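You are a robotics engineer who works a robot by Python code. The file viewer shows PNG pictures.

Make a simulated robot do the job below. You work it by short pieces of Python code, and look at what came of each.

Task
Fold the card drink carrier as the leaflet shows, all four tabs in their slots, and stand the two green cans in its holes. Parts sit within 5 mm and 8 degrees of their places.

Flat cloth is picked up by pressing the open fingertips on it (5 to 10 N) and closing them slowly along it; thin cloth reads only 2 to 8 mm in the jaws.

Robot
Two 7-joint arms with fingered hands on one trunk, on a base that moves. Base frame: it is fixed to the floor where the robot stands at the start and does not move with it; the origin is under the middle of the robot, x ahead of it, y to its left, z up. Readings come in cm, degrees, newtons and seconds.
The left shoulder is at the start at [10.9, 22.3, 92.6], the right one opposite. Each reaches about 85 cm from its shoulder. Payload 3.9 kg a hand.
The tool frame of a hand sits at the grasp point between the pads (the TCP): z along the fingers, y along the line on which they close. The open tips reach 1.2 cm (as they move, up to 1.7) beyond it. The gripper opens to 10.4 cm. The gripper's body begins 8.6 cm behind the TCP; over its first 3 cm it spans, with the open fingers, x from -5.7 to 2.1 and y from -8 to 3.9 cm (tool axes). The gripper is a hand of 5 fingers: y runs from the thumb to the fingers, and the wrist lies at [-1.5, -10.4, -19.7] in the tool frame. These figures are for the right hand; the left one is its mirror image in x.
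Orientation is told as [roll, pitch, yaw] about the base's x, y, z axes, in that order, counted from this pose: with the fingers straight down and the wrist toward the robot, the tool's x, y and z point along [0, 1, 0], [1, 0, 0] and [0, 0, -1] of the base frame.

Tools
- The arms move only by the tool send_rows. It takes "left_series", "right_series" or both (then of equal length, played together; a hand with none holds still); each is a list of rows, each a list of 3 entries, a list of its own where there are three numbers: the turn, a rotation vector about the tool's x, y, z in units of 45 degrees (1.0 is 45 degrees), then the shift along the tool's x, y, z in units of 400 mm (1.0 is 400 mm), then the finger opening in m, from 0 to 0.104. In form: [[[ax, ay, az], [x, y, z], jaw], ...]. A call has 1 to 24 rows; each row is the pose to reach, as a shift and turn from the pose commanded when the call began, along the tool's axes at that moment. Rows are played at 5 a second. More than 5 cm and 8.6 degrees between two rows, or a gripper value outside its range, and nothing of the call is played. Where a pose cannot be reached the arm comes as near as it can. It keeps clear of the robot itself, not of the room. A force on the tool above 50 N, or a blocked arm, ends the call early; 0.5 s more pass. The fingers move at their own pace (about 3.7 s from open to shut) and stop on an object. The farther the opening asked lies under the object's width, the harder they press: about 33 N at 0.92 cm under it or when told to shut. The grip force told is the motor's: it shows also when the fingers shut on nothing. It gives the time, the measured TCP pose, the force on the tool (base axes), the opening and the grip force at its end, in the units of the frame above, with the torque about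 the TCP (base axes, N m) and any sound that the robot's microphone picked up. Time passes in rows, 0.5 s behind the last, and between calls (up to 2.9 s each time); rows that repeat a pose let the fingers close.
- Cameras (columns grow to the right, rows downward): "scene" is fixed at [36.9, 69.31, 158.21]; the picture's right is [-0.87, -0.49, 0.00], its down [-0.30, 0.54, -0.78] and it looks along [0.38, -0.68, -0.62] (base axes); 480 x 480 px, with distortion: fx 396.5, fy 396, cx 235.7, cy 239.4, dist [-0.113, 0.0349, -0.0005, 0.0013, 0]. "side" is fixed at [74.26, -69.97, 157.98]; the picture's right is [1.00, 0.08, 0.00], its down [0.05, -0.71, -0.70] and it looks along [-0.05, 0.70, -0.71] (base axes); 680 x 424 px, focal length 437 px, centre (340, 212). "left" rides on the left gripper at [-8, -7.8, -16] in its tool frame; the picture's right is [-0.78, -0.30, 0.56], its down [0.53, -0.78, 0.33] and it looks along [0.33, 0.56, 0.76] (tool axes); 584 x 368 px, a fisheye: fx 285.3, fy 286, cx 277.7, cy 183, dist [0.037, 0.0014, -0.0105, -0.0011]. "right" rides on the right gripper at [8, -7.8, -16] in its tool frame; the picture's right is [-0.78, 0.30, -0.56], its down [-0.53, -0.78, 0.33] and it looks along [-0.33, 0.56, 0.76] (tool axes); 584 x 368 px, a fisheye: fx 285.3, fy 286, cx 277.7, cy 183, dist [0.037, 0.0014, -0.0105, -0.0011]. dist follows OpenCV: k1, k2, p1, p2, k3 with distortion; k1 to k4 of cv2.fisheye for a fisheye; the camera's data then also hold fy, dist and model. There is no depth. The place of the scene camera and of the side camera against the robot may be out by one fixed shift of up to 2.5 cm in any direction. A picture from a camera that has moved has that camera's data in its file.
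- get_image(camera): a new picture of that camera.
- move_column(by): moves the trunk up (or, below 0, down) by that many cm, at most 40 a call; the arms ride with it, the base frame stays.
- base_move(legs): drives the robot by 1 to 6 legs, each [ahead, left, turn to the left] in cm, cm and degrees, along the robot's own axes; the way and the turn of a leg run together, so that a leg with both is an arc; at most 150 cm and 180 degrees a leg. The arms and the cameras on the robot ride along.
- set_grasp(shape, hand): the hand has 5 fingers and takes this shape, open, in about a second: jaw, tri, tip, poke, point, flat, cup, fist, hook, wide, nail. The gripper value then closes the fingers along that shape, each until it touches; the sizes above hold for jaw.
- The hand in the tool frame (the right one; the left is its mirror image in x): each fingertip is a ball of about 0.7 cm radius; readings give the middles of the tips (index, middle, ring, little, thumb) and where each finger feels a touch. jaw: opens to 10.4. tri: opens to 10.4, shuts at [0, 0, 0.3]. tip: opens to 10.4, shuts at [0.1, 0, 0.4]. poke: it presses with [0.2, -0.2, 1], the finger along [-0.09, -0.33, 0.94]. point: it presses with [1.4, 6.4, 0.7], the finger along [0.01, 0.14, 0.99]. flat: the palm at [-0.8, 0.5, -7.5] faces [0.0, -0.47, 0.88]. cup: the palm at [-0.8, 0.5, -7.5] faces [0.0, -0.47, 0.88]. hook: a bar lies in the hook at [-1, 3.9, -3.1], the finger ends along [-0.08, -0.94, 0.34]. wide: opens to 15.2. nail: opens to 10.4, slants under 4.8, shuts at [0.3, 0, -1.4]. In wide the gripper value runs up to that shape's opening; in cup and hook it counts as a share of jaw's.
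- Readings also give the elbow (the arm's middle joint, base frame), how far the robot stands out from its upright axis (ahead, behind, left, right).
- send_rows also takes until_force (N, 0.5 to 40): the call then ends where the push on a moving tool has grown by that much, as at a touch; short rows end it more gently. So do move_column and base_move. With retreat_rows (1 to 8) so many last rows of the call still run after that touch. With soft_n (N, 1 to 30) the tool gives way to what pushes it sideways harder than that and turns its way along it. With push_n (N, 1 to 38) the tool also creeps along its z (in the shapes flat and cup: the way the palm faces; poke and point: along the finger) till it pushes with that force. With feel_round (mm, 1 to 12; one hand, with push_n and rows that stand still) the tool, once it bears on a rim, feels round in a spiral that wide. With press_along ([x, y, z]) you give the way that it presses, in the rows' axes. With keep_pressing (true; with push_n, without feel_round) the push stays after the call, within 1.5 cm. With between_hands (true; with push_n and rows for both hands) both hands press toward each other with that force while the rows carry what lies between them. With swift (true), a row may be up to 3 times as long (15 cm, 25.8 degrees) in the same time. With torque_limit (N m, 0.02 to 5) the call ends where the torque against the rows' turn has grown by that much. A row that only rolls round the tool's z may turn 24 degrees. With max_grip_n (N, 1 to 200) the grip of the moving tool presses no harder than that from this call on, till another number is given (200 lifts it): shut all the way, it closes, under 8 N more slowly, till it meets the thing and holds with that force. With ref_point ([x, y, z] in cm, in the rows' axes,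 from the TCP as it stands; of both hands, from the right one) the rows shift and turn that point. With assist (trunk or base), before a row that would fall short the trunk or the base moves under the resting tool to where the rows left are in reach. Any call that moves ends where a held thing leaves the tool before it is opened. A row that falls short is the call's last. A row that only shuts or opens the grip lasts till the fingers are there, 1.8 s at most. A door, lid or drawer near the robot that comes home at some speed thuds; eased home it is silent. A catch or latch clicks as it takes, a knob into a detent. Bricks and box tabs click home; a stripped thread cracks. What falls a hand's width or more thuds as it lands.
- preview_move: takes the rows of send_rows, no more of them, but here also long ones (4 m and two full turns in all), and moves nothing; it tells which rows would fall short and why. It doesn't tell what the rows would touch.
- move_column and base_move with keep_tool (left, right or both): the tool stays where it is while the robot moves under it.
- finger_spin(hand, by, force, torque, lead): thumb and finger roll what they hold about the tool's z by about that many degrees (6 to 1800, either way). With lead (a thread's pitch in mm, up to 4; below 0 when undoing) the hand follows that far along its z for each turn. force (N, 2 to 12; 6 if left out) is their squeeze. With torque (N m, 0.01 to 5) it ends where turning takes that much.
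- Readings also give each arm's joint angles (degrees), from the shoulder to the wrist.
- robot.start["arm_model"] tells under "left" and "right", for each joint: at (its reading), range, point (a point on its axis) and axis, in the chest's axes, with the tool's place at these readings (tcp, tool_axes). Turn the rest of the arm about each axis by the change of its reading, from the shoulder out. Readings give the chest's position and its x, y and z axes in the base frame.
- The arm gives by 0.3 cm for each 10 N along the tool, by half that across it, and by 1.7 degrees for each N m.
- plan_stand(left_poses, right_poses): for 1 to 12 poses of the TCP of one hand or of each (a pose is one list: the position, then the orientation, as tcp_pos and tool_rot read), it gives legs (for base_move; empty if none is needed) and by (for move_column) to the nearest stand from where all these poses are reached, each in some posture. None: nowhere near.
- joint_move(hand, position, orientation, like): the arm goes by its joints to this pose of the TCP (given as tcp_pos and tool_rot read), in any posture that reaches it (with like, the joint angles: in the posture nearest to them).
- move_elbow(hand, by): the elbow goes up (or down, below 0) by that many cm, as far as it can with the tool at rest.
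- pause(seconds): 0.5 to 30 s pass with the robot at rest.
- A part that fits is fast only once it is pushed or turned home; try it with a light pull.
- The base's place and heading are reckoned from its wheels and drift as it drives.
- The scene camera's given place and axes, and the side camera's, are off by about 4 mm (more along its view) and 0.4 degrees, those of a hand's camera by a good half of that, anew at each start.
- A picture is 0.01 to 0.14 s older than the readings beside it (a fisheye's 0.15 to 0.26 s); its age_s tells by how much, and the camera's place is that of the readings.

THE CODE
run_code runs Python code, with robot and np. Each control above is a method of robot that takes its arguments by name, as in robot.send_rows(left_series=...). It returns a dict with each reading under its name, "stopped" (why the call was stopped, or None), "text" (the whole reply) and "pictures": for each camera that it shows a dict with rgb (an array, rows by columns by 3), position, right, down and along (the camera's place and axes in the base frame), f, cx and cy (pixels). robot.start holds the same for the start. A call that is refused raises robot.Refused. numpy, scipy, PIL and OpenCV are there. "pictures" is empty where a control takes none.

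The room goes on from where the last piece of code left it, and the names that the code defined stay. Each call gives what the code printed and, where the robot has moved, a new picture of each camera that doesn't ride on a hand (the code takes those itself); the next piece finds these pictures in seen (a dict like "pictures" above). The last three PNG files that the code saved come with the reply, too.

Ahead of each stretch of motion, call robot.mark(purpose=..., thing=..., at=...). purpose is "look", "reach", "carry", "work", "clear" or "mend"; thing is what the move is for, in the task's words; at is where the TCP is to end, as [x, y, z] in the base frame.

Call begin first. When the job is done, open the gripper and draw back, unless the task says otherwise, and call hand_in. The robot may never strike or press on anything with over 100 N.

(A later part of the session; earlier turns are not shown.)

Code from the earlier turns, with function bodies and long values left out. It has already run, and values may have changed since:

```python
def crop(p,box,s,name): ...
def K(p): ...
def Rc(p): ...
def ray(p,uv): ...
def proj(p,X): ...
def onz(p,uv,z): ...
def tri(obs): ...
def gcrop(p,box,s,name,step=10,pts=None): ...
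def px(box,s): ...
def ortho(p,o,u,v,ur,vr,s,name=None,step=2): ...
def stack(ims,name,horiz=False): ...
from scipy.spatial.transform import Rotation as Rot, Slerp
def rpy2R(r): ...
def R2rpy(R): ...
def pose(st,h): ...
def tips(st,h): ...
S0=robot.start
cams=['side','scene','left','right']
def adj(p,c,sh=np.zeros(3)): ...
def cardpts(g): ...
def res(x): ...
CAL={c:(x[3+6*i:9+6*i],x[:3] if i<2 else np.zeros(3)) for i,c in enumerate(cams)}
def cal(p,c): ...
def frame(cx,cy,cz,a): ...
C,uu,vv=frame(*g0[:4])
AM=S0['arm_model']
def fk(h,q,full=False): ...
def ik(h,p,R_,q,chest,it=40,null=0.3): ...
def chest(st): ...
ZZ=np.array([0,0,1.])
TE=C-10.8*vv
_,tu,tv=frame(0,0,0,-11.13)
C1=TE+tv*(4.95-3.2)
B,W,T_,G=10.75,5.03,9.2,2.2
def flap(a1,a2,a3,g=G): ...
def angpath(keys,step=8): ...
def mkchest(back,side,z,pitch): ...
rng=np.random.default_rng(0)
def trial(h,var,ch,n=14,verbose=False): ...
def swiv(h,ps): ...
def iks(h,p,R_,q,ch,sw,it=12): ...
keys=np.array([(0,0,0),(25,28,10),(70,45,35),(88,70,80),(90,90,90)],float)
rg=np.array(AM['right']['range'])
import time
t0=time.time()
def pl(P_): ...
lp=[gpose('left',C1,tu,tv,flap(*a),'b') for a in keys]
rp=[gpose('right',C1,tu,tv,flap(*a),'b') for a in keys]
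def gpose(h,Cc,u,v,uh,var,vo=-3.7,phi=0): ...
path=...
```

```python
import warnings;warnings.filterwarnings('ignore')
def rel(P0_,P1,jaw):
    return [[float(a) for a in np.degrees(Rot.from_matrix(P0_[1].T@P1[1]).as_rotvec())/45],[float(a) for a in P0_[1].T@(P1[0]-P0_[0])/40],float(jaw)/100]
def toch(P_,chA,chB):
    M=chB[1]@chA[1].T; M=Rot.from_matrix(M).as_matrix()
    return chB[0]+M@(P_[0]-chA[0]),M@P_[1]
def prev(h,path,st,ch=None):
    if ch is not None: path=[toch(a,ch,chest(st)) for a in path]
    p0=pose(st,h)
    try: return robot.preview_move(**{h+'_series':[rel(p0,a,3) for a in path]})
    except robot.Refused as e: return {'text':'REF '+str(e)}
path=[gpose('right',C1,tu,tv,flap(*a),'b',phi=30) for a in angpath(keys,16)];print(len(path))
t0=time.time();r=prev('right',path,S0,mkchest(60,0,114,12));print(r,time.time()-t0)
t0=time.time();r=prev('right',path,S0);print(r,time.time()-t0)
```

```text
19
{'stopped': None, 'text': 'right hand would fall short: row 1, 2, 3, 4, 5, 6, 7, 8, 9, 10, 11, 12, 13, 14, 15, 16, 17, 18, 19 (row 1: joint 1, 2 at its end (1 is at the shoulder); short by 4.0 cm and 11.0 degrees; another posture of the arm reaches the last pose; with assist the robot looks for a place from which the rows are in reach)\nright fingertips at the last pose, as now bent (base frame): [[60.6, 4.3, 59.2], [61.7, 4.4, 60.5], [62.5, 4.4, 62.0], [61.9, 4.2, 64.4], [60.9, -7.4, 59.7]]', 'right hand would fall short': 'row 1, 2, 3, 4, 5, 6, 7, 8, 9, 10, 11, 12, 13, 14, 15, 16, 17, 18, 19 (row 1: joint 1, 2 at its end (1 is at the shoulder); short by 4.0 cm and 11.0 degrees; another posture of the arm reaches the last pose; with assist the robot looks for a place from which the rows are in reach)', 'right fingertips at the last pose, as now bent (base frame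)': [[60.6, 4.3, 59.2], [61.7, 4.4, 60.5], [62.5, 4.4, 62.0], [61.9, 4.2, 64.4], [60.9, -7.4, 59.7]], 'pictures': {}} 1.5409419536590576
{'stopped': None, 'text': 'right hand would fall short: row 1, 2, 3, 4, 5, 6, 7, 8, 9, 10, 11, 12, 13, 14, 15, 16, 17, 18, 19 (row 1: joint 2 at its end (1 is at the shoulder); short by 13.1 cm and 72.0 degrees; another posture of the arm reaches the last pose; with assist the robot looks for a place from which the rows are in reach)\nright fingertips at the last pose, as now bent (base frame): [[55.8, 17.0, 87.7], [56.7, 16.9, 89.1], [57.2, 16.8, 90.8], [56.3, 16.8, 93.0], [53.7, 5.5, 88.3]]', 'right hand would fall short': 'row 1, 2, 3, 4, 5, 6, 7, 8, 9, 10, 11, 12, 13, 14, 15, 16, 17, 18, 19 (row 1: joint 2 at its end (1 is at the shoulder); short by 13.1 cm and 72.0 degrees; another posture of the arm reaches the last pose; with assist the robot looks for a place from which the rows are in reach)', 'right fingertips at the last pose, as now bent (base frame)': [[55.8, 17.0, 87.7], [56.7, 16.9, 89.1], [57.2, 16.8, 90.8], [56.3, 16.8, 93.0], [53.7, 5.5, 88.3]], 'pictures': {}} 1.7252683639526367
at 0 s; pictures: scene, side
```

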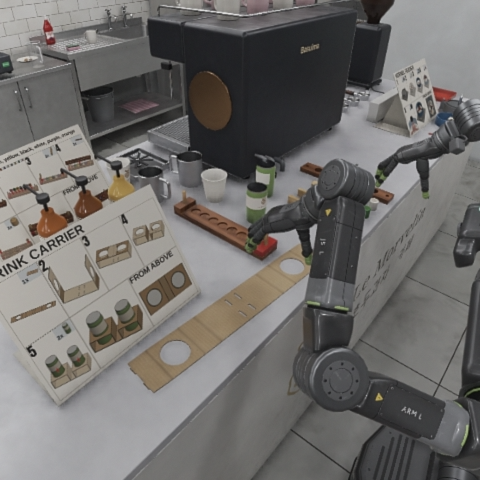

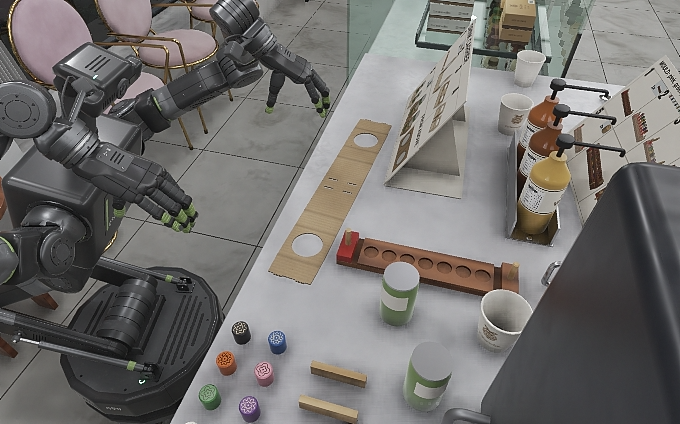

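```python
def bfk(h,Q):
    m=AM[h];N=len(Q);Rm=np.tile(np.eye(3),(N,1,1));t_=np.zeros((N,3));ps=np.zeros((N,7,3));ax=np.zeros((N,7,3))
    for i in range(7):
        a=np.array(m['axis'][i]);a=a/np.linalg.norm(a);p=np.array(m['point'][i])
        ps[:,i]=Rm@p+t_;ax[:,i]=Rm@a
        t=np.radians(Q[:,i]-m['at'][i])[:,None,None];Kx=np.array([[0,-a[2],a[1]],[a[2],0,-a[0]],[-a[1],a[0],0]])
        Rr=np.eye(3)+np.sin(t)*Kx+(1-np.cos(t))*(Kx@Kx)
        t_=t_+np.einsum('nij,nj->ni',Rm,p-Rr@p);Rm=Rm@Rr
    return Rm@m['tcp']+t_,Rm@Rot.from_matrix(np.array(m['tool_axes']).T).as_matrix(),ps,ax
def logR(M):
    w=np.stack([M[:,2,1]-M[:,1,2],M[:,0,2]-M[:,2,0],M[:,1,0]-M[:,0,1]],1)/2
    s=np.linalg.norm(w,axis=1);c=(np.trace(M,axis1=1,axis2=2)-1)/2
    return w*(np.arctan2(s,c)/np.maximum(s,1e-9))[:,None]
def bik(h,p,R_,Q,it,null,pad=3):
    rg=np.array(AM[h]['range'])+[pad,-pad];mid=rg.mean(1);hw=(rg[:,1]-rg[:,0])/2
    for k in range(it):
        pp,RR,ps,ax=bfk(h,Q)
        e=np.c_[(p-pp)/20,logR(R_@RR.transpose(0,2,1))]
        J=np.concatenate([np.cross(ax,pp[:,None]-ps)/20,ax],2).transpose(0,2,1)
        w=np.ones_like(Q)
        for rep in range(2):
            Jw=J*w[:,None,:];Ji=Jw.transpose(0,2,1)@np.linalg.inv(Jw@Jw.transpose(0,2,1)+2e-3*np.eye(6))
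            dq=(Ji@e[...,None])[...,0]
            if k<it-2 and null:
                g=-null*((Q-mid)/hw)**3*w;dq+=g-(Ji@(Jw@g[...,None]))[...,0]
            w=w*~(((Q<=rg[:,0])&(dq<0))|((Q>=rg[:,1])&(dq>0)))
        dq*=np.minimum(1,.3/np.abs(dq).max(1))[:,None]
        Q=np.clip(Q+np.degrees(dq),rg[:,0],rg[:,1])
    pp,RR,ps,ax=bfk(h,Q)
    return Q,np.linalg.norm(p-pp,axis=1)+np.degrees(np.linalg.norm(logR(R_@RR.transpose(0,2,1)),axis=1))/3,ps
import itertools
def scan(stances,variants,angs):
    cases=[];Q=[];PP=[];RRs=[]
    for var,phi in variants:
        path=[gpose('right',C1,tu,tv,flap(*a),var,phi=phi) for a in angs]
        pa=np.array([a[0] for a in path]);Ra=np.array([a[1] for a in path])
        for stn in stances:
            ch=mkchest(*stn)
            for sw in(0,20,45,70):
                q,e,ps=iks('right',*path[0],[10,20,-20,100,134 if var=='b' else 20,50,38 if var=='b' else 0],ch,sw,25)
                if e>.01: continue
                for br in(0,1):
                    q2=q.copy()
                    if br: q2[4]+=180;q2[6]+=180;q2[5]*=-1
                    q2=(q2+180)%360-180
                    if np.minimum(q2-rg[:,0],rg[:,1]-q2).min()>4:
                        cases.append((var,phi,stn,sw));Q.append(q2);PP.append((pa-ch[0])@ch[1]);RRs.append(ch[1].T@Ra)
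    Q=np.array(Q);PP=np.array(PP);RRs=np.array(RRs);out=[]
    for null in(0,.02,.1):
        q=Q.copy();qs=[];es=[];el=[]
        for i in range(PP.shape[1]):
            q,e,ps=bik('right',PP[:,i],RRs[:,i],q,4,null);qs.append(q);es.append(e);el.append(ps[:,3])
        out.append((np.array(qs),np.array(es),np.array(el)))
    return cases,out
t0=time.time()
stances=[(b,s,z,p) for b in(44,52,60,68) for s in(-20,-10,0,10,20) for z,p in((94,20),(106,15),(118,10))]
cases,out=scan(stances,[(v,p) for v in'ab' for p in(-20,0,25)],angpath(keys,8))
E=np.max([o[1].max(0) for o in out],0);ST=np.max([np.abs(np.diff(o[0],axis=0)).max((0,2)) for o in out],0)
MG=np.array([np.minimum(o[0]-rg[:,0],rg[:,1]-o[0]).min((0,2)) for o in out]).T
EL=np.max([o[2][...,1].max(0) for o in out],0)
ok=np.where(E<.2)[0];print(len(cases),len(ok),time.time()-t0)
for i in ok[np.argsort(-MG[ok].mean(1))][:70]:
    print(cases[i],MG[i].round(),ST[i].round(),EL[i].round(),out[0][0][0,i].round(),out[0][0][-1,i].round())
```

```text
-81.  -49.   62.]
('b', -20, (60, -20, 106, 15), 0) [20. 20. 21.] 7.0 -36.0 [ 44.  22.  35.  90.  44. -92. 135.] [  73.   61.  -90.  102. -102.  -40.   69.]
('b', -20, (68, -20, 94, 20), 20) [20. 20. 20.] 6.0 -39.0 [ 70.  40.   5.  73.  56. -84. 150.] [ 118.   54. -119.   95.  -87.  -39.   78.]
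('b', -20, (60, 0, 118, 10), 0) [18. 22. 20.] 8.0 -20.0 [ 20.   3.  16. 102.  30. -70. 145.] [ 61.  27. -98.  81. -90. -51.  46.]
('b', -20, (68, -20, 94, 20), 0) [20. 20. 19.] 6.0 -37.0 [ 73.  29.  20.  73.  41. -93. 142.] [ 108.   57. -105.   95.  -92.  -33.   78.]
('a', 25, (68, -20, 94, 20), 0) [19. 19. 18.] 8.0 -29.0 [ 49.  11.  19.  80.   8.  16. -10.] [ 129.   28. -112.   95. -142.   96.    1.]
('b', -20, (60, -20, 118, 10), 45) [14. 16. 22.] 9.0 -34.0 [ 20.  43.   7.  79.  73. -53. 138.] [  60.   50.  -98.   82. -110.  -56.   74.]
('b', 0, (60, -20, 106, 15), 0) [17. 17. 18.] 20.0 -29.0 [ 40.  16.  31. 102.  27. -84. 155.] [ 57.  64. -60. 111. -72.  -8.  49.]
('b', -20, (60, -20, 106, 15), 20) [16. 17. 20.] 7.0 -39.0 [ 36.  34.  24.  90.  57. -81. 144.] [  83.   61. -103.  102.  -98.  -45.   67.]
('b', 0, (68, -20, 106, 15), 0) [17. 17. 18.] 6.0 -28.0 [ 51.  18.  23.  84.  23. -75. 155.] [  71.   55.  -70.   93. -118.   -8.   99.]
('b', -20, (68, -20, 106, 15), 45) [16. 16. 19.] 7.0 -38.0 [ 51.  49. -10.  71.  73. -60. 148.] [ 100.   46. -126.   84.  -90.  -55.   78.]
('a', 25, (68, -20, 94, 20), 20) [10. 20. 20.] 10.0 -31.0 [ 46.  23.   4.  80.  56.  23. -44.] [ 145.   18. -137.   95. -126.   82.   15.]
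('a', 25, (68, 0, 94, 20), 20) [15. 17. 17.] 8.0 -16.0 [  47.   12.  -17.   90. -101.  -40.   99.] [ 135.   -8. -123.   70. -118.   94.    9.]
('b', -20, (68, -10, 106, 15), 20) [14. 16. 18.] 6.0 -29.0 [ 47.  28.   6.  86.  47. -73. 155.] [ 104.   33. -132.   86.  -72.  -60.   65.]
('b', -20, (68, -20, 118, 10), 45) [12. 14. 20.] 10.0 -33.0 [ 41.  42. -10.  58.  77. -49. 132.] [  73.   37. -115.   61. -101.  -62.   85.]
('b', 0, (52, -10, 118, 10), 0) [15. 17. 13.] 26.0 -17.0 [  9.  -0.  27. 116.  23. -67. 154.] [  10.   33.  -30.  113. -149.    4.   87.]
('a', 25, (68, 0, 106, 15), 45) [14. 15. 15.] 11.0 -15.0 [ 46.  22. -42.  72. -99. -65. 118.] [ 114.   -9. -125.   67. -130.   95.   17.]
('a', 25, (68, -20, 106, 15), 20) [17. 15. 12.] 12.0 -33.0 [ 39.  20.   3.  62.  33.  41. -20.] [ 115.   24. -123.   93. -147.   92.   16.]
('b', 0, (60, -10, 118, 10), 0) [14. 14. 16.] 23.0 -18.0 [ 21.   4.  21. 102.  19. -64. 158.] [  27.   33.  -39.   98. -130.    1.   76.]
('b', 25, (44, 0, 118, 10), 0) [14. 14. 14.] 12.0 -24.0 [ -5.   3. -12. 130. 149.  71.  36.] [  3.   8. -28. 130.  15. -50. -84.]
('b', -20, (52, -20, 118, 10), 45) [14. 14. 14.] 9.0 -33.0 [  2.  39.  22.  94.  73. -57. 137.] [  43.   58.  -83.   96. -116.  -53.   67.]
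('b', -20, (52, -20, 118, 10), 20) [14. 14. 14.] 9.0 -31.0 [ 12.  24.  35.  94.  60. -74. 129.] [  30.   56.  -65.   96. -126.  -46.   72.]
('b', -20, (52, -20, 118, 10), 0) [14. 14. 14.] 9.0 -28.0 [ 22.  13.  47.  94.  48. -86. 120.] [  18.   51.  -47.   96. -141.  -39.   82.]
('b', -20, (68, -20, 94, 20), 45) [12. 15. 15.] 6.0 -40.0 [ 72.  54. -17.  73.  75. -70. 157.] [ 128.   49. -135.   95.  -81.  -47.   79.]
('b', 0, (68, -20, 118, 10), 0) [ 8. 17. 17.] 12.0 -20.0 [ 38.  15.  25.  72.  27. -58. 146.] [  48.   44.  -58.   77. -156.  -18.  122.]
('b', -20, (68, 0, 106, 15), 0) [10. 13. 18.] 7.0 -21.0 [ 47.   7.  11.  95.  26. -81. 154.] [ 102.   20. -129.   83.  -60.  -60.   56.]
('b', 0, (60, -20, 118, 10), 20) [12. 13. 15.] 11.0 -21.0 [ 20.  23.  20.  91.  36. -58. 159.] [  33.   52.  -50.   95. -139.  -14.  101.]
('b', -20, (60, -20, 106, 15), 45) [12. 13. 16.] 7.0 -40.0 [ 30.  51.   9.  90.  72. -64. 153.] [  92.   59. -115.  102.  -93.  -51.   67.]
('b', 0, (52, -20, 118, 10), 20) [12. 17. 10.] 19.0 -15.0 [  8.  18.  30. 105.  40. -63. 155.] [   9.   52.  -30.  110. -152.  -10.  105.]
('b', -20, (52, 0, 118, 10), 0) [13. 13. 13.] 9.0 -19.0 [  8.  -1.  21. 117.  33. -73. 142.] [ 46.  32. -87.  96. -95. -47.  34.]
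('b', 0, (68, -10, 118, 10), 0) [12. 12. 14.] 10.0 -19.0 [ 33.   7.  16.  84.  17. -58. 160.] [  48.   33.  -58.   80. -127.   -9.   87.]
('b', 25, (52, 0, 118, 10), 0) [13. 12. 12.] 18.0 -22.0 [  9.   0.  -9. 117. 151.  70.  33.] [ 16.   7. -26. 117.  22. -49. -86.]
('b', -20, (52, -10, 118, 10), 20) [12. 12. 12.] 9.0 -26.0 [  7.  17.  25. 108.  50. -69. 142.] [  49.   47.  -91.   99. -102.  -51.   48.]
('b', -20, (52, -10, 118, 10), 0) [12. 12. 12.] 9.0 -25.0 [ 15.   4.  36. 108.  42. -81. 130.] [  32.   44.  -67.   99. -117.  -39.   54.]
('b', -20, (68, 0, 118, 10), 20) [10. 11. 15.] 9.0 -19.0 [ 32.  18.  -3.  84.  37. -56. 158.] [  77.   14. -124.   61.  -75.  -62.   64.]
('b', 25, (68, 0, 118, 10), 0) [12. 12. 12.] 10.0 -20.0 [ 35.  -3.  -5.  82. 152.  62.  34.] [ 52.  19. -50.  82.  37. -28. -68.]
('a', 25, (60, -20, 106, 15), 70) [15. 12.  8.] 21.0 -35.0 [ 30.  49. -32.  82.  86.  64. -44.] [ 122.   26. -130.  111. -143.  100.   28.]
('a', 0, (68, -20, 106, 15), 0) [10. 11. 13.] 7.0 -32.0 [  45.   17.   27.   51.  147.  -51. -137.] [  89.   28. -101.   89.  -11. -101. -162.]
('b', 25, (60, 0, 118, 10), 0) [12. 12. 12.] 16.0 -21.0 [ 22.  -2.  -7. 101. 152.  67.  32.] [ 31.  12. -31. 101.  29. -43. -81.]
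('b', 0, (68, -20, 118, 10), 20) [ 8. 11. 15.] 10.0 -23.0 [ 34.  25.  10.  72.  35. -51. 159.] [  54.   46.  -69.   77. -138.  -21.  109.]
('a', 25, (68, 0, 118, 10), 45) [10. 13. 11.] 14.0 -14.0 [  44.   11.  -46.   37. -110.  -78.  142.] [  90.  -13. -126.   53. -142.   91.   19.]
('a', 25, (68, -20, 94, 20), 45) [ 3. 11. 20.] 10.0 -29.0 [ 48.  39. -16.  80.  84.  39. -55.] [ 149.   13. -144.   95. -121.   76.   18.]
('b', 0, (60, -20, 118, 10), 0) [ 4. 16. 14.] 15.0 -17.0 [ 26.  11.  33.  91.  29. -66. 145.] [  28.   49.  -42.   95. -160.  -12.  119.]
('a', 25, (60, 0, 118, 10), 20) [11. 11. 11.] 10.0 -15.0 [ 22.   9. -21.  64.  47.  66. -42.] [  94.   -9. -126.   75.   40. -104. -149.]
('b', 0, (68, -20, 94, 20), 0) [11. 11. 12.] 14.0 -32.0 [ 69.  22.  18.  86.  23. -89. 161.] [110.  60. -95.  99. -67.  -6.  66.]
('b', -20, (68, -10, 94, 20), 0) [11. 11. 11.] 6.0 -30.0 [ 69.  19.  16.  88.  35. -96. 153.] [ 124.   39. -129.   98.  -64.  -48.   62.]
('a', 25, (60, 0, 106, 15), 0) [ 9. 12. 11.] 12.0 -13.0 [ 21.  -0.  -3.  91.  37.  39. -49.] [ 126.  -14. -134.   87.   66.  -95. -146.]
('a', 0, (68, 0, 106, 15), 70) [10. 11. 11.] 15.0 -15.0 [ 51.  38. -58.  74.  80.  59. -33.] [ 100.   -9. -122.   63.   20. -105. -149.]
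('b', -20, (60, 0, 118, 10), 20) [ 6. 11. 14.] 8.0 -20.0 [ 18.  18.   3. 102.  36. -61. 160.] [  76.   21. -124.   81.  -73.  -68.   49.]
('a', 0, (68, 0, 94, 20), 45) [10. 10. 11.] 8.0 -16.0 [ 49.  34. -27.  92.  80.  32. -49.] [ 124.   -7. -122.   72.   33. -105. -153.]
('a', 25, (68, 0, 118, 10), 45) [10. 10. 10.] 8.0 -13.0 [ 44.  11. -46.  37.  70.  78. -38.] [  90.  -13. -126.   53.   38.  -91. -161.]
('b', 25, (68, 10, 118, 10), 0) [ 3. 14. 12.] 30.0 -15.0 [ 38.  -9. -16.  76. 143.  66.  46.] [  99.    5. -128.   73.  161.   27. -122.]
('b', 0, (60, -20, 94, 20), 0) [ 9.  9. 10.] 14.0 -35.0 [  60.   23.   25.  104.   27. -100.  163.] [113.  71. -99. 117. -35. -12.  33.]
('b', -20, (60, 10, 118, 10), 0) [ 9. 11.  8.] 8.0 -12.0 [ 19.   0.   0. 106.  18. -64. 159.] [  68.   10. -111.   72.  -74.  -60.   41.]
('a', 0, (68, -10, 94, 20), 0) [ 6. 10. 13.] 7.0 -24.0 [ 47.  10.  19.  85. -48.  23.  59.] [ 122.   11. -118.   88. -158.  106.   25.]
('a', 25, (68, 0, 106, 15), 20) [ 3. 10. 15.] 11.0 -11.0 [  38.   10.  -19.   72. -122.  -51.  125.] [ 124.  -19. -144.   67. -109.   82.   24.]
('a', 25, (60, -20, 94, 20), 70) [12.  9.  7.] 16.0 -38.0 [ 37.  58. -26.  99. 103.  57. -60.] [ 137.   32. -118.  114. -136.  103.   12.]
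('b', 0, (52, -20, 106, 15), 0) [9. 9. 9.] 18.0 -30.0 [ 31.  13.  39. 116.  32. -92. 153.] [ 40.  73. -50. 126. -65. -15.  39.]
('a', 25, (60, -10, 118, 10), 70) [ 7.  9. 12.] 11.0 -24.0 [ 33.  33. -54.  62.  83.  82. -40.] [  88.   12. -116.   91.   22. -108. -155.]
at 0 s; pictures: none, as the robot has not moved
```

```python
print(len(cases),len(ok))
o=ok[np.argsort(-MG[ok].mean(1))]
for i in o[:22]:
    print(cases[i],MG[i].round(),ST[i].round(),EL[i].round(),out[0][0][0,i].round(),out[0][0][-1,i].round())
print()
for i in [i for i in o if cases[i][2][1]==0 and cases[i][0]=='b']:
    print(cases[i],MG[i].round(),ST[i].round(),EL[i].round(),out[0][0][0,i].round(),out[0][0][-1,i].round())
```

```text
2004 365
('b', -20, (68, -20, 118, 10), 0) [33. 32. 35.] 8.0 -28.0 [ 44.  22.  28.  58.  45. -68. 119.] [  55.   39.  -78.   61. -131.  -48.   93.]
('b', -20, (68, -20, 118, 10), 20) [29. 31. 36.] 8.0 -31.0 [ 41.  30.  12.  58.  59. -60. 126.] [  63.   39.  -94.   61. -117.  -54.   88.]
('b', -20, (68, -10, 118, 10), 0) [34. 34. 28.] 7.0 -24.0 [ 37.  12.  22.  75.  38. -67. 132.] [  61.   31.  -90.   65. -111.  -47.   75.]
('b', -20, (60, -20, 118, 10), 20) [30. 30. 30.] 8.0 -31.0 [ 25.  28.  24.  79.  58. -68. 130.] [  49.   50.  -81.   82. -121.  -49.   78.]
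('b', -20, (60, -20, 118, 10), 0) [30. 30. 30.] 8.0 -29.0 [ 31.  17.  37.  79.  45. -78. 121.] [  39.   48.  -64.   82. -134.  -43.   85.]
('b', -20, (68, -20, 106, 15), 0) [29. 30. 30.] 6.0 -34.0 [ 55.  24.  26.  71.  41. -82. 133.] [  81.   51.  -95.   84. -107.  -41.   81.]
('b', -20, (60, -10, 118, 10), 0) [28. 28. 28.] 8.0 -25.0 [ 25.   9.  29.  94.  39. -75. 132.] [  50.   40.  -81.   84. -111.  -43.   62.]
('b', -20, (68, -20, 106, 15), 20) [26. 27. 29.] 7.0 -36.0 [ 51.  35.  11.  71.  56. -73. 141.] [  90.   50. -109.   84.  -99.  -47.   79.]
('b', -20, (68, -10, 118, 10), 20) [20. 22. 26.] 8.0 -26.0 [ 34.  23.   7.  75.  49. -58. 142.] [  71.   29. -110.   65.  -95.  -56.   72.]
('b', -20, (60, -10, 118, 10), 20) [18. 23. 27.] 8.0 -26.0 [ 20.  22.  16.  94.  48. -64. 144.] [  63.   39. -102.   84.  -97.  -54.   58.]
('b', -20, (68, 0, 118, 10), 0) [23. 22. 19.] 8.0 -18.0 [ 33.   5.  12.  84.  29. -64. 144.] [  67.   18. -102.   61.  -93.  -50.   63.]
('b', -20, (68, -10, 106, 15), 0) [18. 20. 23.] 6.0 -28.0 [ 50.  15.  20.  86.  35. -83. 144.] [  93.   38. -114.   86.  -81.  -49.   62.]
('b', -20, (60, -20, 106, 15), 0) [20. 20. 21.] 7.0 -36.0 [ 44.  22.  35.  90.  44. -92. 135.] [  73.   61.  -90.  102. -102.  -40.   69.]
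('b', -20, (68, -20, 94, 20), 20) [20. 20. 20.] 6.0 -39.0 [ 70.  40.   5.  73.  56. -84. 150.] [ 118.   54. -119.   95.  -87.  -39.   78.]
('b', -20, (60, 0, 118, 10), 0) [18. 22. 20.] 8.0 -20.0 [ 20.   3.  16. 102.  30. -70. 145.] [ 61.  27. -98.  81. -90. -51.  46.]
('b', -20, (68, -20, 94, 20), 0) [20. 20. 19.] 6.0 -37.0 [ 73.  29.  20.  73.  41. -93. 142.] [ 108.   57. -105.   95.  -92.  -33.   78.]
('a', 25, (68, -20, 94, 20), 0) [19. 19. 18.] 8.0 -29.0 [ 49.  11.  19.  80.   8.  16. -10.] [ 129.   28. -112.   95. -142.   96.    1.]
('b', -20, (60, -20, 118, 10), 45) [14. 16. 22.] 9.0 -34.0 [ 20.  43.   7.  79.  73. -53. 138.] [  60.   50.  -98.   82. -110.  -56.   74.]
('b', 0, (60, -20, 106, 15), 0) [17. 17. 18.] 20.0 -29.0 [ 40.  16.  31. 102.  27. -84. 155.] [ 57.  64. -60. 111. -72.  -8.  49.]
('b', -20, (60, -20, 106, 15), 20) [16. 17. 20.] 7.0 -39.0 [ 36.  34.  24.  90.  57. -81. 144.] [  83.   61. -103.  102.  -98.  -45.   67.]
('b', 0, (68, -20, 106, 15), 0) [17. 17. 18.] 6.0 -28.0 [ 51.  18.  23.  84.  23. -75. 155.] [  71.   55.  -70.   93. -118.   -8.   99.]
('b', -20, (68, -20, 106, 15), 45) [16. 16. 19.] 7.0 -38.0 [ 51.  49. -10.  71.  73. -60. 148.] [ 100.   46. -126.   84.  -90.  -55.   78.]

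('b', -20, (68, 0, 118, 10), 0) [23. 22. 19.] 8.0 -18.0 [ 33.   5.  12.  84.  29. -64. 144.] [  67.   18. -102.   61.  -93.  -50.   63.]
('b', -20, (60, 0, 118, 10), 0) [18. 22. 20.] 8.0 -20.0 [ 20.   3.  16. 102.  30. -70. 145.] [ 61.  27. -98.  81. -90. -51.  46.]
('b', 25, (44, 0, 118, 10), 0) [14. 14. 14.] 12.0 -24.0 [ -5.   3. -12. 130. 149.  71.  36.] [  3.   8. -28. 130.  15. -50. -84.]
('b', -20, (68, 0, 106, 15), 0) [10. 13. 18.] 7.0 -21.0 [ 47.   7.  11.  95.  26. -81. 154.] [ 102.   20. -129.   83.  -60.  -60.   56.]
('b', -20, (52, 0, 118, 10), 0) [13. 13. 13.] 9.0 -19.0 [  8.  -1.  21. 117.  33. -73. 142.] [ 46.  32. -87.  96. -95. -47.  34.]
('b', 25, (52, 0, 118, 10), 0) [13. 12. 12.] 18.0 -22.0 [  9.   0.  -9. 117. 151.  70.  33.] [ 16.   7. -26. 117.  22. -49. -86.]
('b', -20, (68, 0, 118, 10), 20) [10. 11. 15.] 9.0 -19.0 [ 32.  18.  -3.  84.  37. -56. 158.] [  77.   14. -124.   61.  -75.  -62.   64.]
('b', 25, (68, 0, 118, 10), 0) [12. 12. 12.] 10.0 -20.0 [ 35.  -3.  -5.  82. 152.  62.  34.] [ 52.  19. -50.  82.  37. -28. -68.]
('b', 25, (60, 0, 118, 10), 0) [12. 12. 12.] 16.0 -21.0 [ 22.  -2.  -7. 101. 152.  67.  32.] [ 31.  12. -31. 101.  29. -43. -81.]
('b', -20, (60, 0, 118, 10), 20) [ 6. 11. 14.] 8.0 -20.0 [ 18.  18.   3. 102.  36. -61. 160.] [  76.   21. -124.   81.  -73.  -68.   49.]
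('b', -20, (52, 0, 118, 10), 20) [ 3.  9. 13.] 9.0 -20.0 [  4.  15.  10. 117.  36. -63. 158.] [  64.   30. -111.   96.  -81.  -64.   35.]
('b', 25, (44, 0, 118, 10), 20) [ 3.  3. 12.] 25.0 -27.0 [  0.  20. -23. 130. 152.  80.  53.] [  69.   40. -102.  130.  159.   55. -169.]
('b', 25, (68, 0, 106, 15), 0) [ 3.  3. 10.] 17.0 -20.0 [ 49.  -3.  -5.  93. 155.  80.  25.] [ 125.   20. -134.   91.  161.   21. -115.]
('b', -20, (68, 0, 94, 20), 0) [4. 4. 6.] 8.0 -22.0 [ 67.  10.   9.  97.  26. -96. 161.] [ 131.   17. -141.   94.  -44.  -62.   61.]
('b', -20, (68, 0, 106, 15), 20) [3. 5. 6.] 7.0 -21.0 [ 46.  21.  -3.  95.  36. -73. 167.] [ 110.   12. -144.   83.  -51.  -70.   63.]
('b', 25, (52, 0, 118, 10), 20) [3. 3. 8.] 22.0 -26.0 [ 13.  16. -21. 117. 157.  78.  49.] [  86.   36. -113.  117.  161.   46. -153.]
('b', -20, (60, 0, 106, 15), 0) [3. 3. 7.] 9.0 -22.0 [ 36.   6.  15. 113.  28. -89. 156.] [  96.   29. -120.  102.  -61.  -62.   38.]
('b', 25, (60, 0, 118, 10), 20) [4. 3. 5.] 22.0 -25.0 [ 25.  13. -21. 101. 159.  74.  48.] [  92.   30. -116.  101.  160.   34. -144.]
('b', 25, (44, 0, 118, 10), 45) [3. 3. 6.] 15.0 -28.0 [ 14.  38. -42. 130. 159.  90.  74.] [  74.   39. -108.  130.  158.   57. -163.]
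('b', 25, (68, 0, 94, 20), 0) [3. 3. 5.] 10.0 -19.0 [ 69.  -5.  -4.  95. 156.  94.  18.] [ 150.   16. -141.   92.  161.   12.  -99.]
('b', 25, (60, 0, 106, 15), 0) [3. 3. 3.] 17.0 -20.0 [ 38.  -3.  -7. 112. 155.  87.  22.] [ 135.   18. -144.  110.  161.   37. -107.]
at 0 s; pictures: none, as the robot has not moved
```

```python
def fkb(h,q,ch):
    p,R_=fk(h,q);return ch[0]+ch[1]@p,Rot.from_matrix(ch[1]@R_).as_matrix()
def short(r): return r['text'].split('\n')[0][:260]
for phi in(-20,-30):
  for stn in((60,0,118,10),(55,0,122,5),(60,0,122,5),(60,-10,122,5),(60,0,122,20)):
    ch=mkchest(*stn);path=[gpose('right',C1,tu,tv,flap(*a),'b',phi=phi) for a in angpath(keys,18)]
    q,e,ps=iks('right',*path[0],[20,3,16,102,30,-70,145],ch,5,25)
    qa=np.array(S0['right_joint angles'])
    lead=[fkb('right',qa+(q-qa)*t,ch) for t in np.arange(1,7)/7]
    print(phi,stn,q.round(),short(prev('right',lead+path,S0,ch)))
```

```text
-20 (60, 0, 118, 10) [ 20.   7.  13. 102.  32. -67. 148.] every row is in reach
-20 (55, 0, 122, 5) [  4.   4.  16. 106.  35. -63. 142.] every row is in reach
-20 (60, 0, 122, 5) [ 13.   6.  13.  97.  34. -61. 144.] every row is in reach
-20 (60, -10, 122, 5) [ 17.  11.  25.  88.  43. -67. 130.] every row is in reach
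-20 (60, 0, 122, 20) [ 28.   6.  13.  98.  33. -62. 145.] every row is in reach
-30 (60, 0, 118, 10) [ 22.   8.  16.  98.  42. -73. 136.] every row is in reach
-30 (55, 0, 122, 5) [  8.   5.  20. 102.  44. -71. 130.] every row is in reach
-30 (60, 0, 122, 5) [ 16.   8.  16.  92.  43. -68. 131.] every row is in reach
-30 (60, -10, 122, 5) [ 21.  14.  28.  81.  50. -74. 119.] every row is in reach
-30 (60, 0, 122, 20) [ 31.   8.  16.  93.  43. -69. 132.] every row is in reach
at 0 s; pictures: scene, side
```

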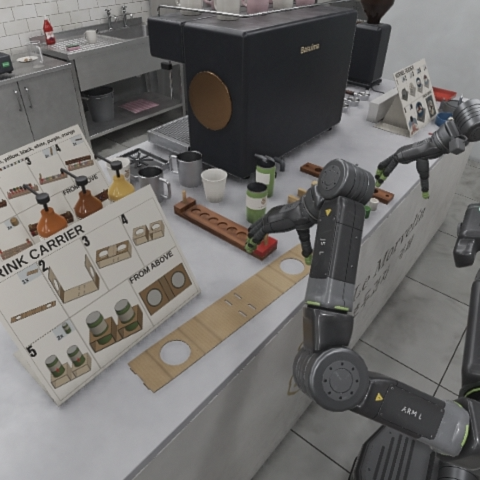

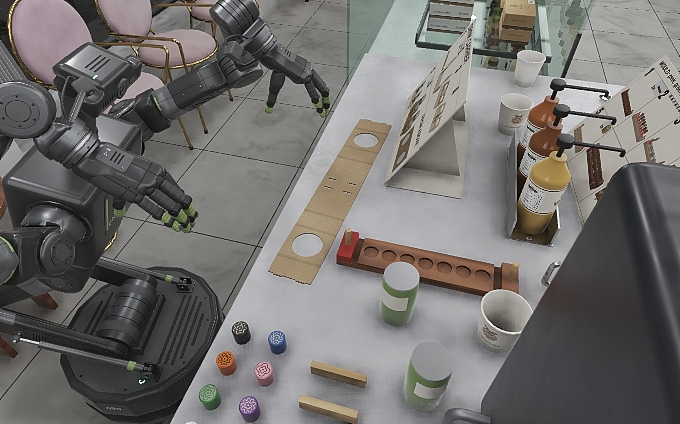

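```python
CARD='card drink carrier'
def fl(a): return [round(float(x),2) for x in a]
robot.mark(purpose='reach',thing=CARD,at=fl(C-6.7*uu+1.5*vv+ZZ))
st=robot.move_column(by=26,keep_tool='both');print(st['text'])
```

```text
clock: 4.4
left_tcp_pos: [57.84, 9.42, 106.46]
left_tool_rot: [0.0, 0.1, 0.1]
left_contact_force: [0.1, -0.4, 0.2]
left_moment: [0.0, -0.01, 0.0]
left_opening: 10.37
left_gripper_force: 0.0
left_shape: jaw
left_fingertips: [[-0.63, 5.82, 0.36], [1.04, 5.87, 0.44], [2.78, 6.06, 0.03], [4.34, 5.64, -1.78], [0.0, -5.89, 0.17]]
left_joint angles: [84.9, 27.3, -73.3, 89.5, 52.7, -84.7, 58.3]
left_elbow: [31.26, 35.2, 119.24]
right_tcp_pos: [40.69, -25.46, 108.63]
right_tool_rot: [0.1, 0.1, 0.0]
right_contact_force: [-0.9, -0.1, 0.5]
right_moment: [0.0, -0.04, -0.05]
right_opening: 10.38
right_gripper_force: 0.1
right_shape: jaw
right_fingertips: [[0.61, 5.86, 0.29], [-1.18, 5.93, 0.39], [-2.85, 5.86, 0.01], [-4.3, 5.72, -1.84], [0.03, -5.85, 0.24]]
right_joint angles: [-19.8, 132.6, 20.3, 131.0, 76.9, -42.9, 75.7]
right_elbow: [11.01, -45.92, 142.5]
trunk travel left (down, up): [-33.2, 5.9]
robot x, y, heading: [-0.03, 0.2, -0.1]
stands out: [65.6, 34.7, 42.9, 54.0]
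chest position: [-2.37, 0.03, 121.73]
chest axes: [[0.9999, 0.0, -0.0156], [0.0, 1.0, 0.0007], [0.0156, -0.0007, 0.9999]]
at 4 s; pictures: scene, side
```

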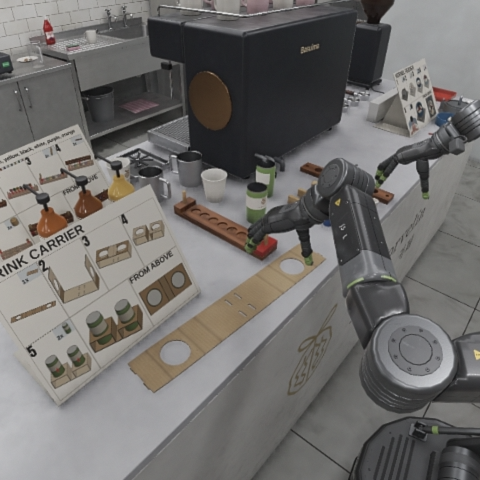

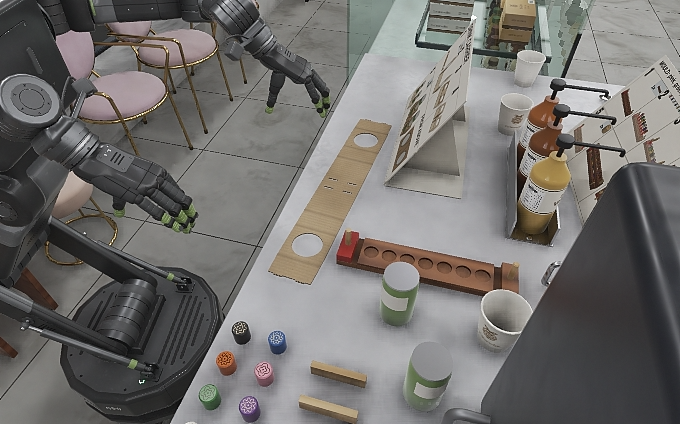

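```python
def holdR(h,v,yaw,tilt=0):
    s=1 if h=='left' else -1
    a=np.degrees(np.arctan2(v[1],v[0]))-s*yaw
    return rpy2R([0,0,a])@Rot.from_rotvec([0,np.radians(s*tilt),0]).as_matrix()
C1=TE+tv*1.5
for back in(50,53,56):
  ch=mkchest(back,0,121.7,0.9)
  for yaw,tilt in((55,0),(55,15),(40,0)):
    a=(C-6.7*uu+1.6*vv+1.0*ZZ,holdR('left',vv,yaw,tilt));b=(C1-6.7*tu+1.6*tv+1.0*ZZ,holdR('left',tv,yaw,tilt))
    q,e,ps=ik('left',*a,st['left_joint angles'],ch,30,0.02);q2,e2,ps2=ik('left',*b,q,ch,30,0.02)
    print(back,yaw,tilt,a[1][:,2],q.round(),round(e,1),q2.round(),short(prev('left',[a,b],st,ch)))
  path=[gpose('right',C1,tu,tv,flap(*a),'b',phi=-20) for a in angpath(keys,18)]
  for sw in (5,25):
    q,e,ps=iks('right',*path[0],[20,3,16,102,30,-70,145],ch,sw,25)
    qa=np.array(st['right_joint angles'])
    lead=[fkb('right',qa+(q-qa)*t,ch) for t in np.arange(1,7)/7]
    print('   ',q.round(),short(prev('right',lead+path,st,ch)))
```

```text
50 55 0 [ 0.  0. -1.] [ 69.  19. -75.  55.  88. -51. -33.] 0.0 [ 66.  35. -81.  89.  70. -47.  -1.] every row is in reach
50 55 15 [ 0.24  0.08 -0.97] [ 71.  23. -86.  70.  68. -41. -14.] 0.0 [ 68.  35. -87.  98.  46. -49.  15.] every row is in reach
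50 40 0 [ 0.  0. -1.] [ 69.  21. -79.  64.  73. -46.  -5.] 0.0 [ 65.  35. -83.  95.  54. -50.  26.] every row is in reach
    [ -8.   1.  19. 115.  37. -65. 139.] every row is in reach
    [-12.  17.   8. 115.  38. -54. 156.] every row is in reach
53 55 0 [ 0.  0. -1.] [ 70.  11. -72.  39.  91. -53. -43.] 0.0 [ 66.  31. -79.  81.  74. -48.  -8.] every row is in reach
53 55 15 [ 0.24  0.08 -0.97] [ 71.  18. -84.  59.  74. -41. -24.] 0.0 [ 69.  32. -88.  91.  50. -46.  10.] every row is in reach
53 40 0 [ 0.  0. -1.] [ 70.  16. -77.  51.  78. -47. -14.] 0.0 [ 67.  32. -82.  87.  58. -48.  20.] every row is in reach
    [ -3.   3.  17. 110.  35. -64. 141.] every row is in reach
    [ -6.  18.   5. 110.  38. -54. 157.] every row is in reach
56 55 0 [ 0.  0. -1.] [ 76.  -5. -64.   3.  97. -57. -66.] 0.6 [ 170.  -23.  -44.    2.  116. -115. -172.] left hand would fall short: row 1 (row 1: the arm is stretched; short by 0.4 cm and 1.0 degrees; another posture of the arm reaches the last pose; with assist the robot looks for a place from which the rows are in reach)
56 55 15 [ 0.24  0.08 -0.97] [ 72.  12. -80.  45.  80. -42. -36.] 0.0 [ 70.  29. -87.  83.  55. -44.   3.] every row is in reach
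56 40 0 [ 0.  0. -1.] [ 71.   8. -73.  34.  83. -48. -27.] 0.0 [ 67.  28. -81.  79.  63. -47.  13.] every row is in reach
    [  2.   4.  15. 105.  34. -63. 143.] every row is in reach
    [ -1.  19.   3. 105.  37. -53. 159.] every row is in reach
at 4 s; pictures: scene, side
```

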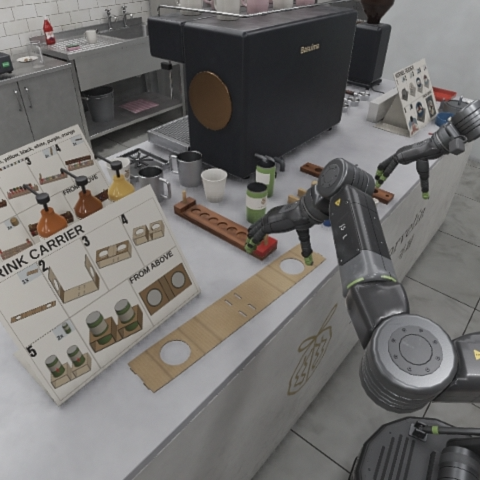

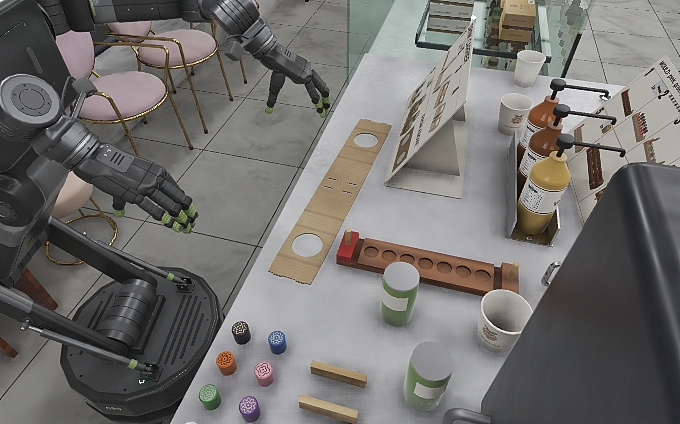

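```python
def leg(st,xy,hd):
    x,y,h=st['robot x, y, heading'];th=np.radians(hd-h);h=np.radians(h)
    d=np.array([[np.cos(h),np.sin(h)],[-np.sin(h),np.cos(h)]])@(np.array(xy[:2])-[x,y])
    V=np.eye(2) if abs(th)<1e-4 else np.array([[np.sin(th),-(1-np.cos(th))],[1-np.cos(th),np.sin(th)]])/th
    return fl(np.r_[np.linalg.solve(V,d),np.degrees(th)])
lg=leg(st,TE-51.7*tv,-11.13);print(lg)
st=robot.base_move(legs=[lg]);print(st['stopped'],st['robot x, y, heading'])
st=robot.set_grasp(shape='tri',hand='left');print(st['text'])
def img(c): return cal(robot.get_image(camera=c)['pictures'][c],c)
I1={c:img(c) for c in cams}
crop(I1['left'],(0,0,584,368),2,'a.png')
stack([ortho(I1[c],C,uu,vv,(-36,36),(-16,9),20) for c in ('left','right')],'b.png')
```

```text
[4.21, 22.66, -11.03]
None [6.72, 22.42, -11.4]
clock: 7.6
left_tcp_pos: [65.06, 20.08, 106.38]
left_tool_rot: [0.1, 0.0, -11.3]
left_contact_force: [1.1, 1.4, -0.4]
left_moment: [0.01, -0.03, -0.02]
left_opening: 10.21
left_gripper_force: 0.1
left_shape: tri
left_fingertips: [[-0.82, 5.84, 0.34], [0.92, 5.85, 0.45], [2.54, -0.75, -5.2], [3.65, -0.87, -5.62], [0.0, -5.89, 0.17]]
left_joint angles: [85.0, 27.2, -73.3, 89.5, 52.7, -84.7, 58.3]
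left_elbow: [44.26, 51.1, 118.99]
right_tcp_pos: [41.43, -10.41, 108.82]
right_tool_rot: [0.2, 0.1, -11.5]
right_contact_force: [0.1, -0.2, -0.3]
right_moment: [0.02, -0.02, -0.02]
right_opening: 10.38
right_gripper_force: 0.0
right_shape: jaw
right_fingertips: [[0.61, 5.86, 0.29], [-1.18, 5.93, 0.39], [-2.85, 5.86, 0.01], [-4.3, 5.72, -1.84], [0.03, -5.85, 0.24]]
right_joint angles: [-19.7, 132.6, 20.4, 130.8, 77.2, -42.9, 75.3]
right_elbow: [8.16, -24.56, 142.35]
trunk travel left (down, up): [-33.1, 6.0]
robot x, y, heading: [6.72, 22.41, -11.4]
stands out: [65.6, 34.7, 42.9, 54.0]
chest position: [4.08, 22.94, 121.62]
chest axes: [[0.9802, -0.1974, -0.0155], [0.1974, 0.9803, 0.0008], [0.0151, -0.0039, 0.9999]]
at 8 s; pictures: scene, side, a.png, b.png
```

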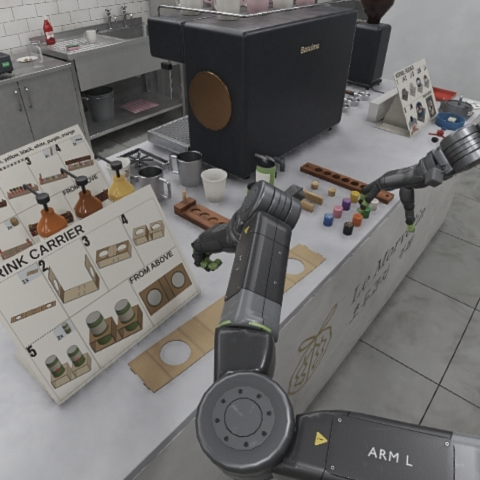

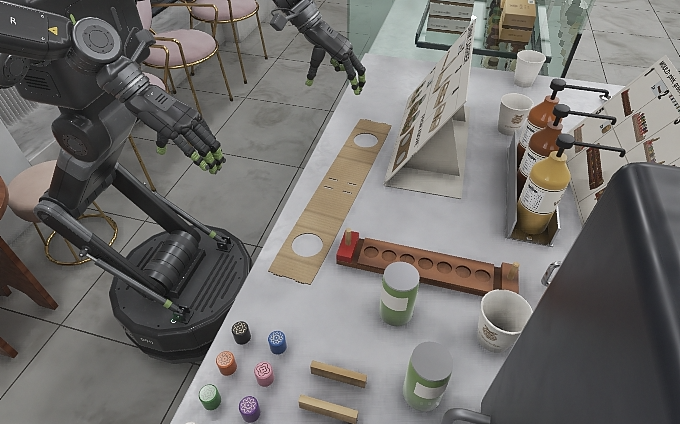

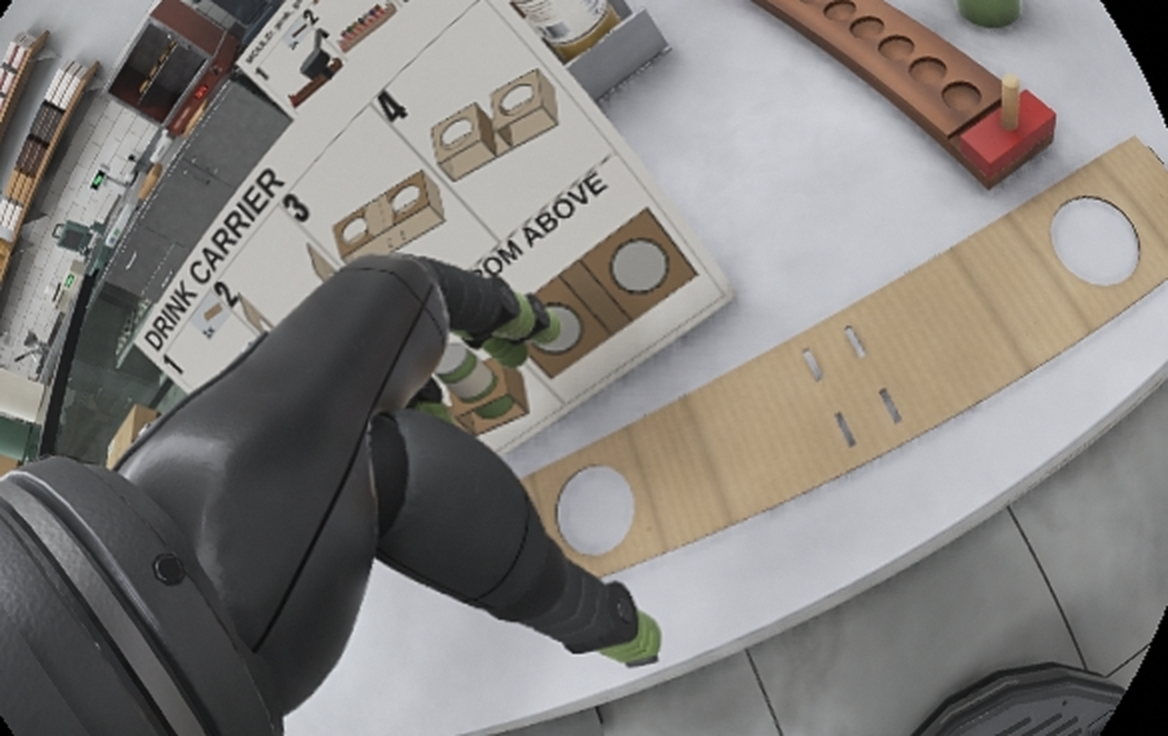

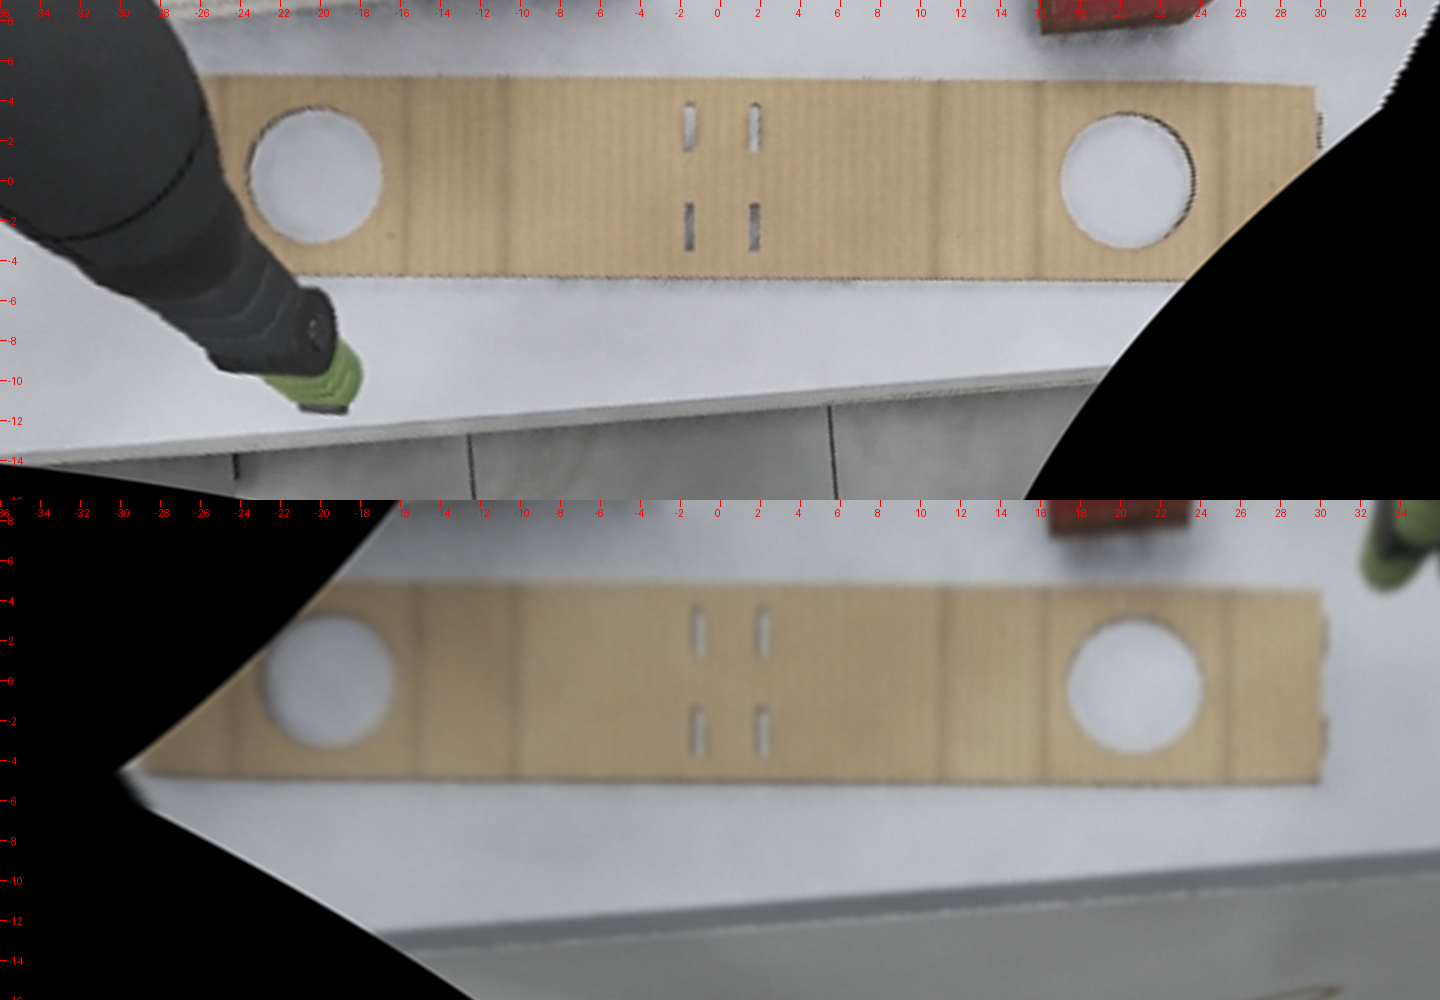

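```python
ODO=[Rot.from_euler('z',-0.3,degrees=True).as_matrix(),C.copy(),0.08*uu+0.12*vv]
def w2o(X): return ODO[0]@(np.array(X)-ODO[1])+ODO[1]+ODO[2]
def cal(p,c):
    q=adj(p,*CAL[c])
    if c in('side','scene'):
        q['position']=w2o(q['position'])
        for k in('right','down','along'): q[k]=ODO[0]@q[k]
    return q
TE=w2o(TE);C=w2o(C);uu,vv,tu,tv=[ODO[0]@a for a in(uu,vv,tu,tv)];C1=TE+1.5*tv
CMD={h:pose(st,h) for h in('left','right')};JAW={'left':10.4,'right':10.4}
def mix(A,B_,t): return A[0]+(B_[0]-A[0])*t,A[1]@Rot.from_rotvec(Rot.from_matrix(A[1].T@B_[1]).as_rotvec()*t).as_matrix()
def dist(A,B_): return np.linalg.norm(B_[0]-A[0]),np.degrees(Rot.from_matrix(A[1].T@B_[1]).magnitude())
def dense(wps,dp=3.5,da=8,n=None,ease=True,smooth=0):
    for k in range(smooth):
        o=[wps[0]]
        for A,B_ in zip(wps[:-1],wps[1:]): o+=[mix(A,B_,.25),mix(A,B_,.75)]
        wps=o+[wps[-1]]
    c=np.r_[0,np.cumsum([max(d/dp,a/da,1e-6) for d,a in (dist(A,B_) for A,B_ in zip(wps[:-1],wps[1:]))])]
    N=max(int(np.ceil(c[-1]+(1.4 if ease else 0))),n or 1)
    w=np.ones(N)
    if ease and N>=4: w[0]=.55;w[-1]=.35;w[-2]=.75
    s=np.cumsum(w)/w.sum()*c[-1];o=[]
    for x in s:
        i=min(np.searchsorted(c,x,side='right')-1,len(wps)-2);o.append(mix(wps[i],wps[i+1],(x-c[i])/(c[i+1]-c[i])))
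    return o
SKIP=('joint angles','elbow','stands out','chest axes','robot x','trunk travel','shape')
def show(st,hs=('left','right')):
    print('\n'.join(l for l in st['text'].split('\n') if not any(k in l for k in SKIP) and not any(l.startswith(o+'_') for o in('left','right') if o not in hs)))
def send(paths,jaws={},**kw):
    global st
    N=len(next(iter(paths.values())));nc=int(np.ceil(N/24));cuts=np.linspace(0,N,nc+1).round().astype(int)
    for a,b in zip(cuts[:-1],cuts[1:]):
        args={};js={}
        for h,pa in paths.items():
            j=jaws.get(h,JAW[h]);j=[j]*N if np.isscalar(j) else j;js[h]=j[b-1]
            args[h+'_series']=[rel(CMD[h],pa[i],j[i]) for i in range(a,b)]
        st=robot.send_rows(**args,**kw)
        for h,pa in paths.items():
            JAW[h]=js[h];CMD[h]=pose(st,h) if (st['stopped'] or 'push_n' in kw or 'soft_n' in kw) else pa[b-1]
        if st['stopped']: print('STOPPED',st['stopped']);break
    return st
H0=(C-6.8*uu+1.7*vv+2.8*ZZ,holdR('left',vv,52))
pa=dense([CMD['left'],H0],2.5,7);print(len(pa),short(prev('left',pa,st)))
robot.mark(purpose='reach',thing=CARD,at=fl(H0[0]-1.5*ZZ))
send({'left':pa},{'left':4.4});show(st,['left']);print(H0[0],st['left_joint angles'])
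I=img('left');crop(I,(0,0,584,368),2,'a.png');ortho(I,C,uu,vv,(-18,22),(-14,8),35,'b.png')
```

```text
10 every row is in reach
clock: 10.3
left_tcp_pos: [71.12, 15.51, 88.26]
left_tool_rot: [-0.4, 0.2, -68.6]
left_contact_force: [0.2, -0.8, 0.7]
left_moment: [-0.02, -0.03, -0.02]
left_opening: 4.42
left_gripper_force: 0.0
left_fingertips: [[-0.88, 2.87, 0.47], [0.87, 2.93, 0.43], [2.6, -0.75, -5.5], [3.74, -0.81, -6.08], [0.03, -2.99, 0.31]]
left joints allow a turn about the tool's z of: [10.0, -110.0]
chest position: [4.11, 22.91, 121.62]
[71.11 15.28 88.2 ] [70.7, 10.4, -66.6, 37.9, 86.1, -56.0, -40.6]
at 10 s; pictures: scene, side, a.png, b.png
```

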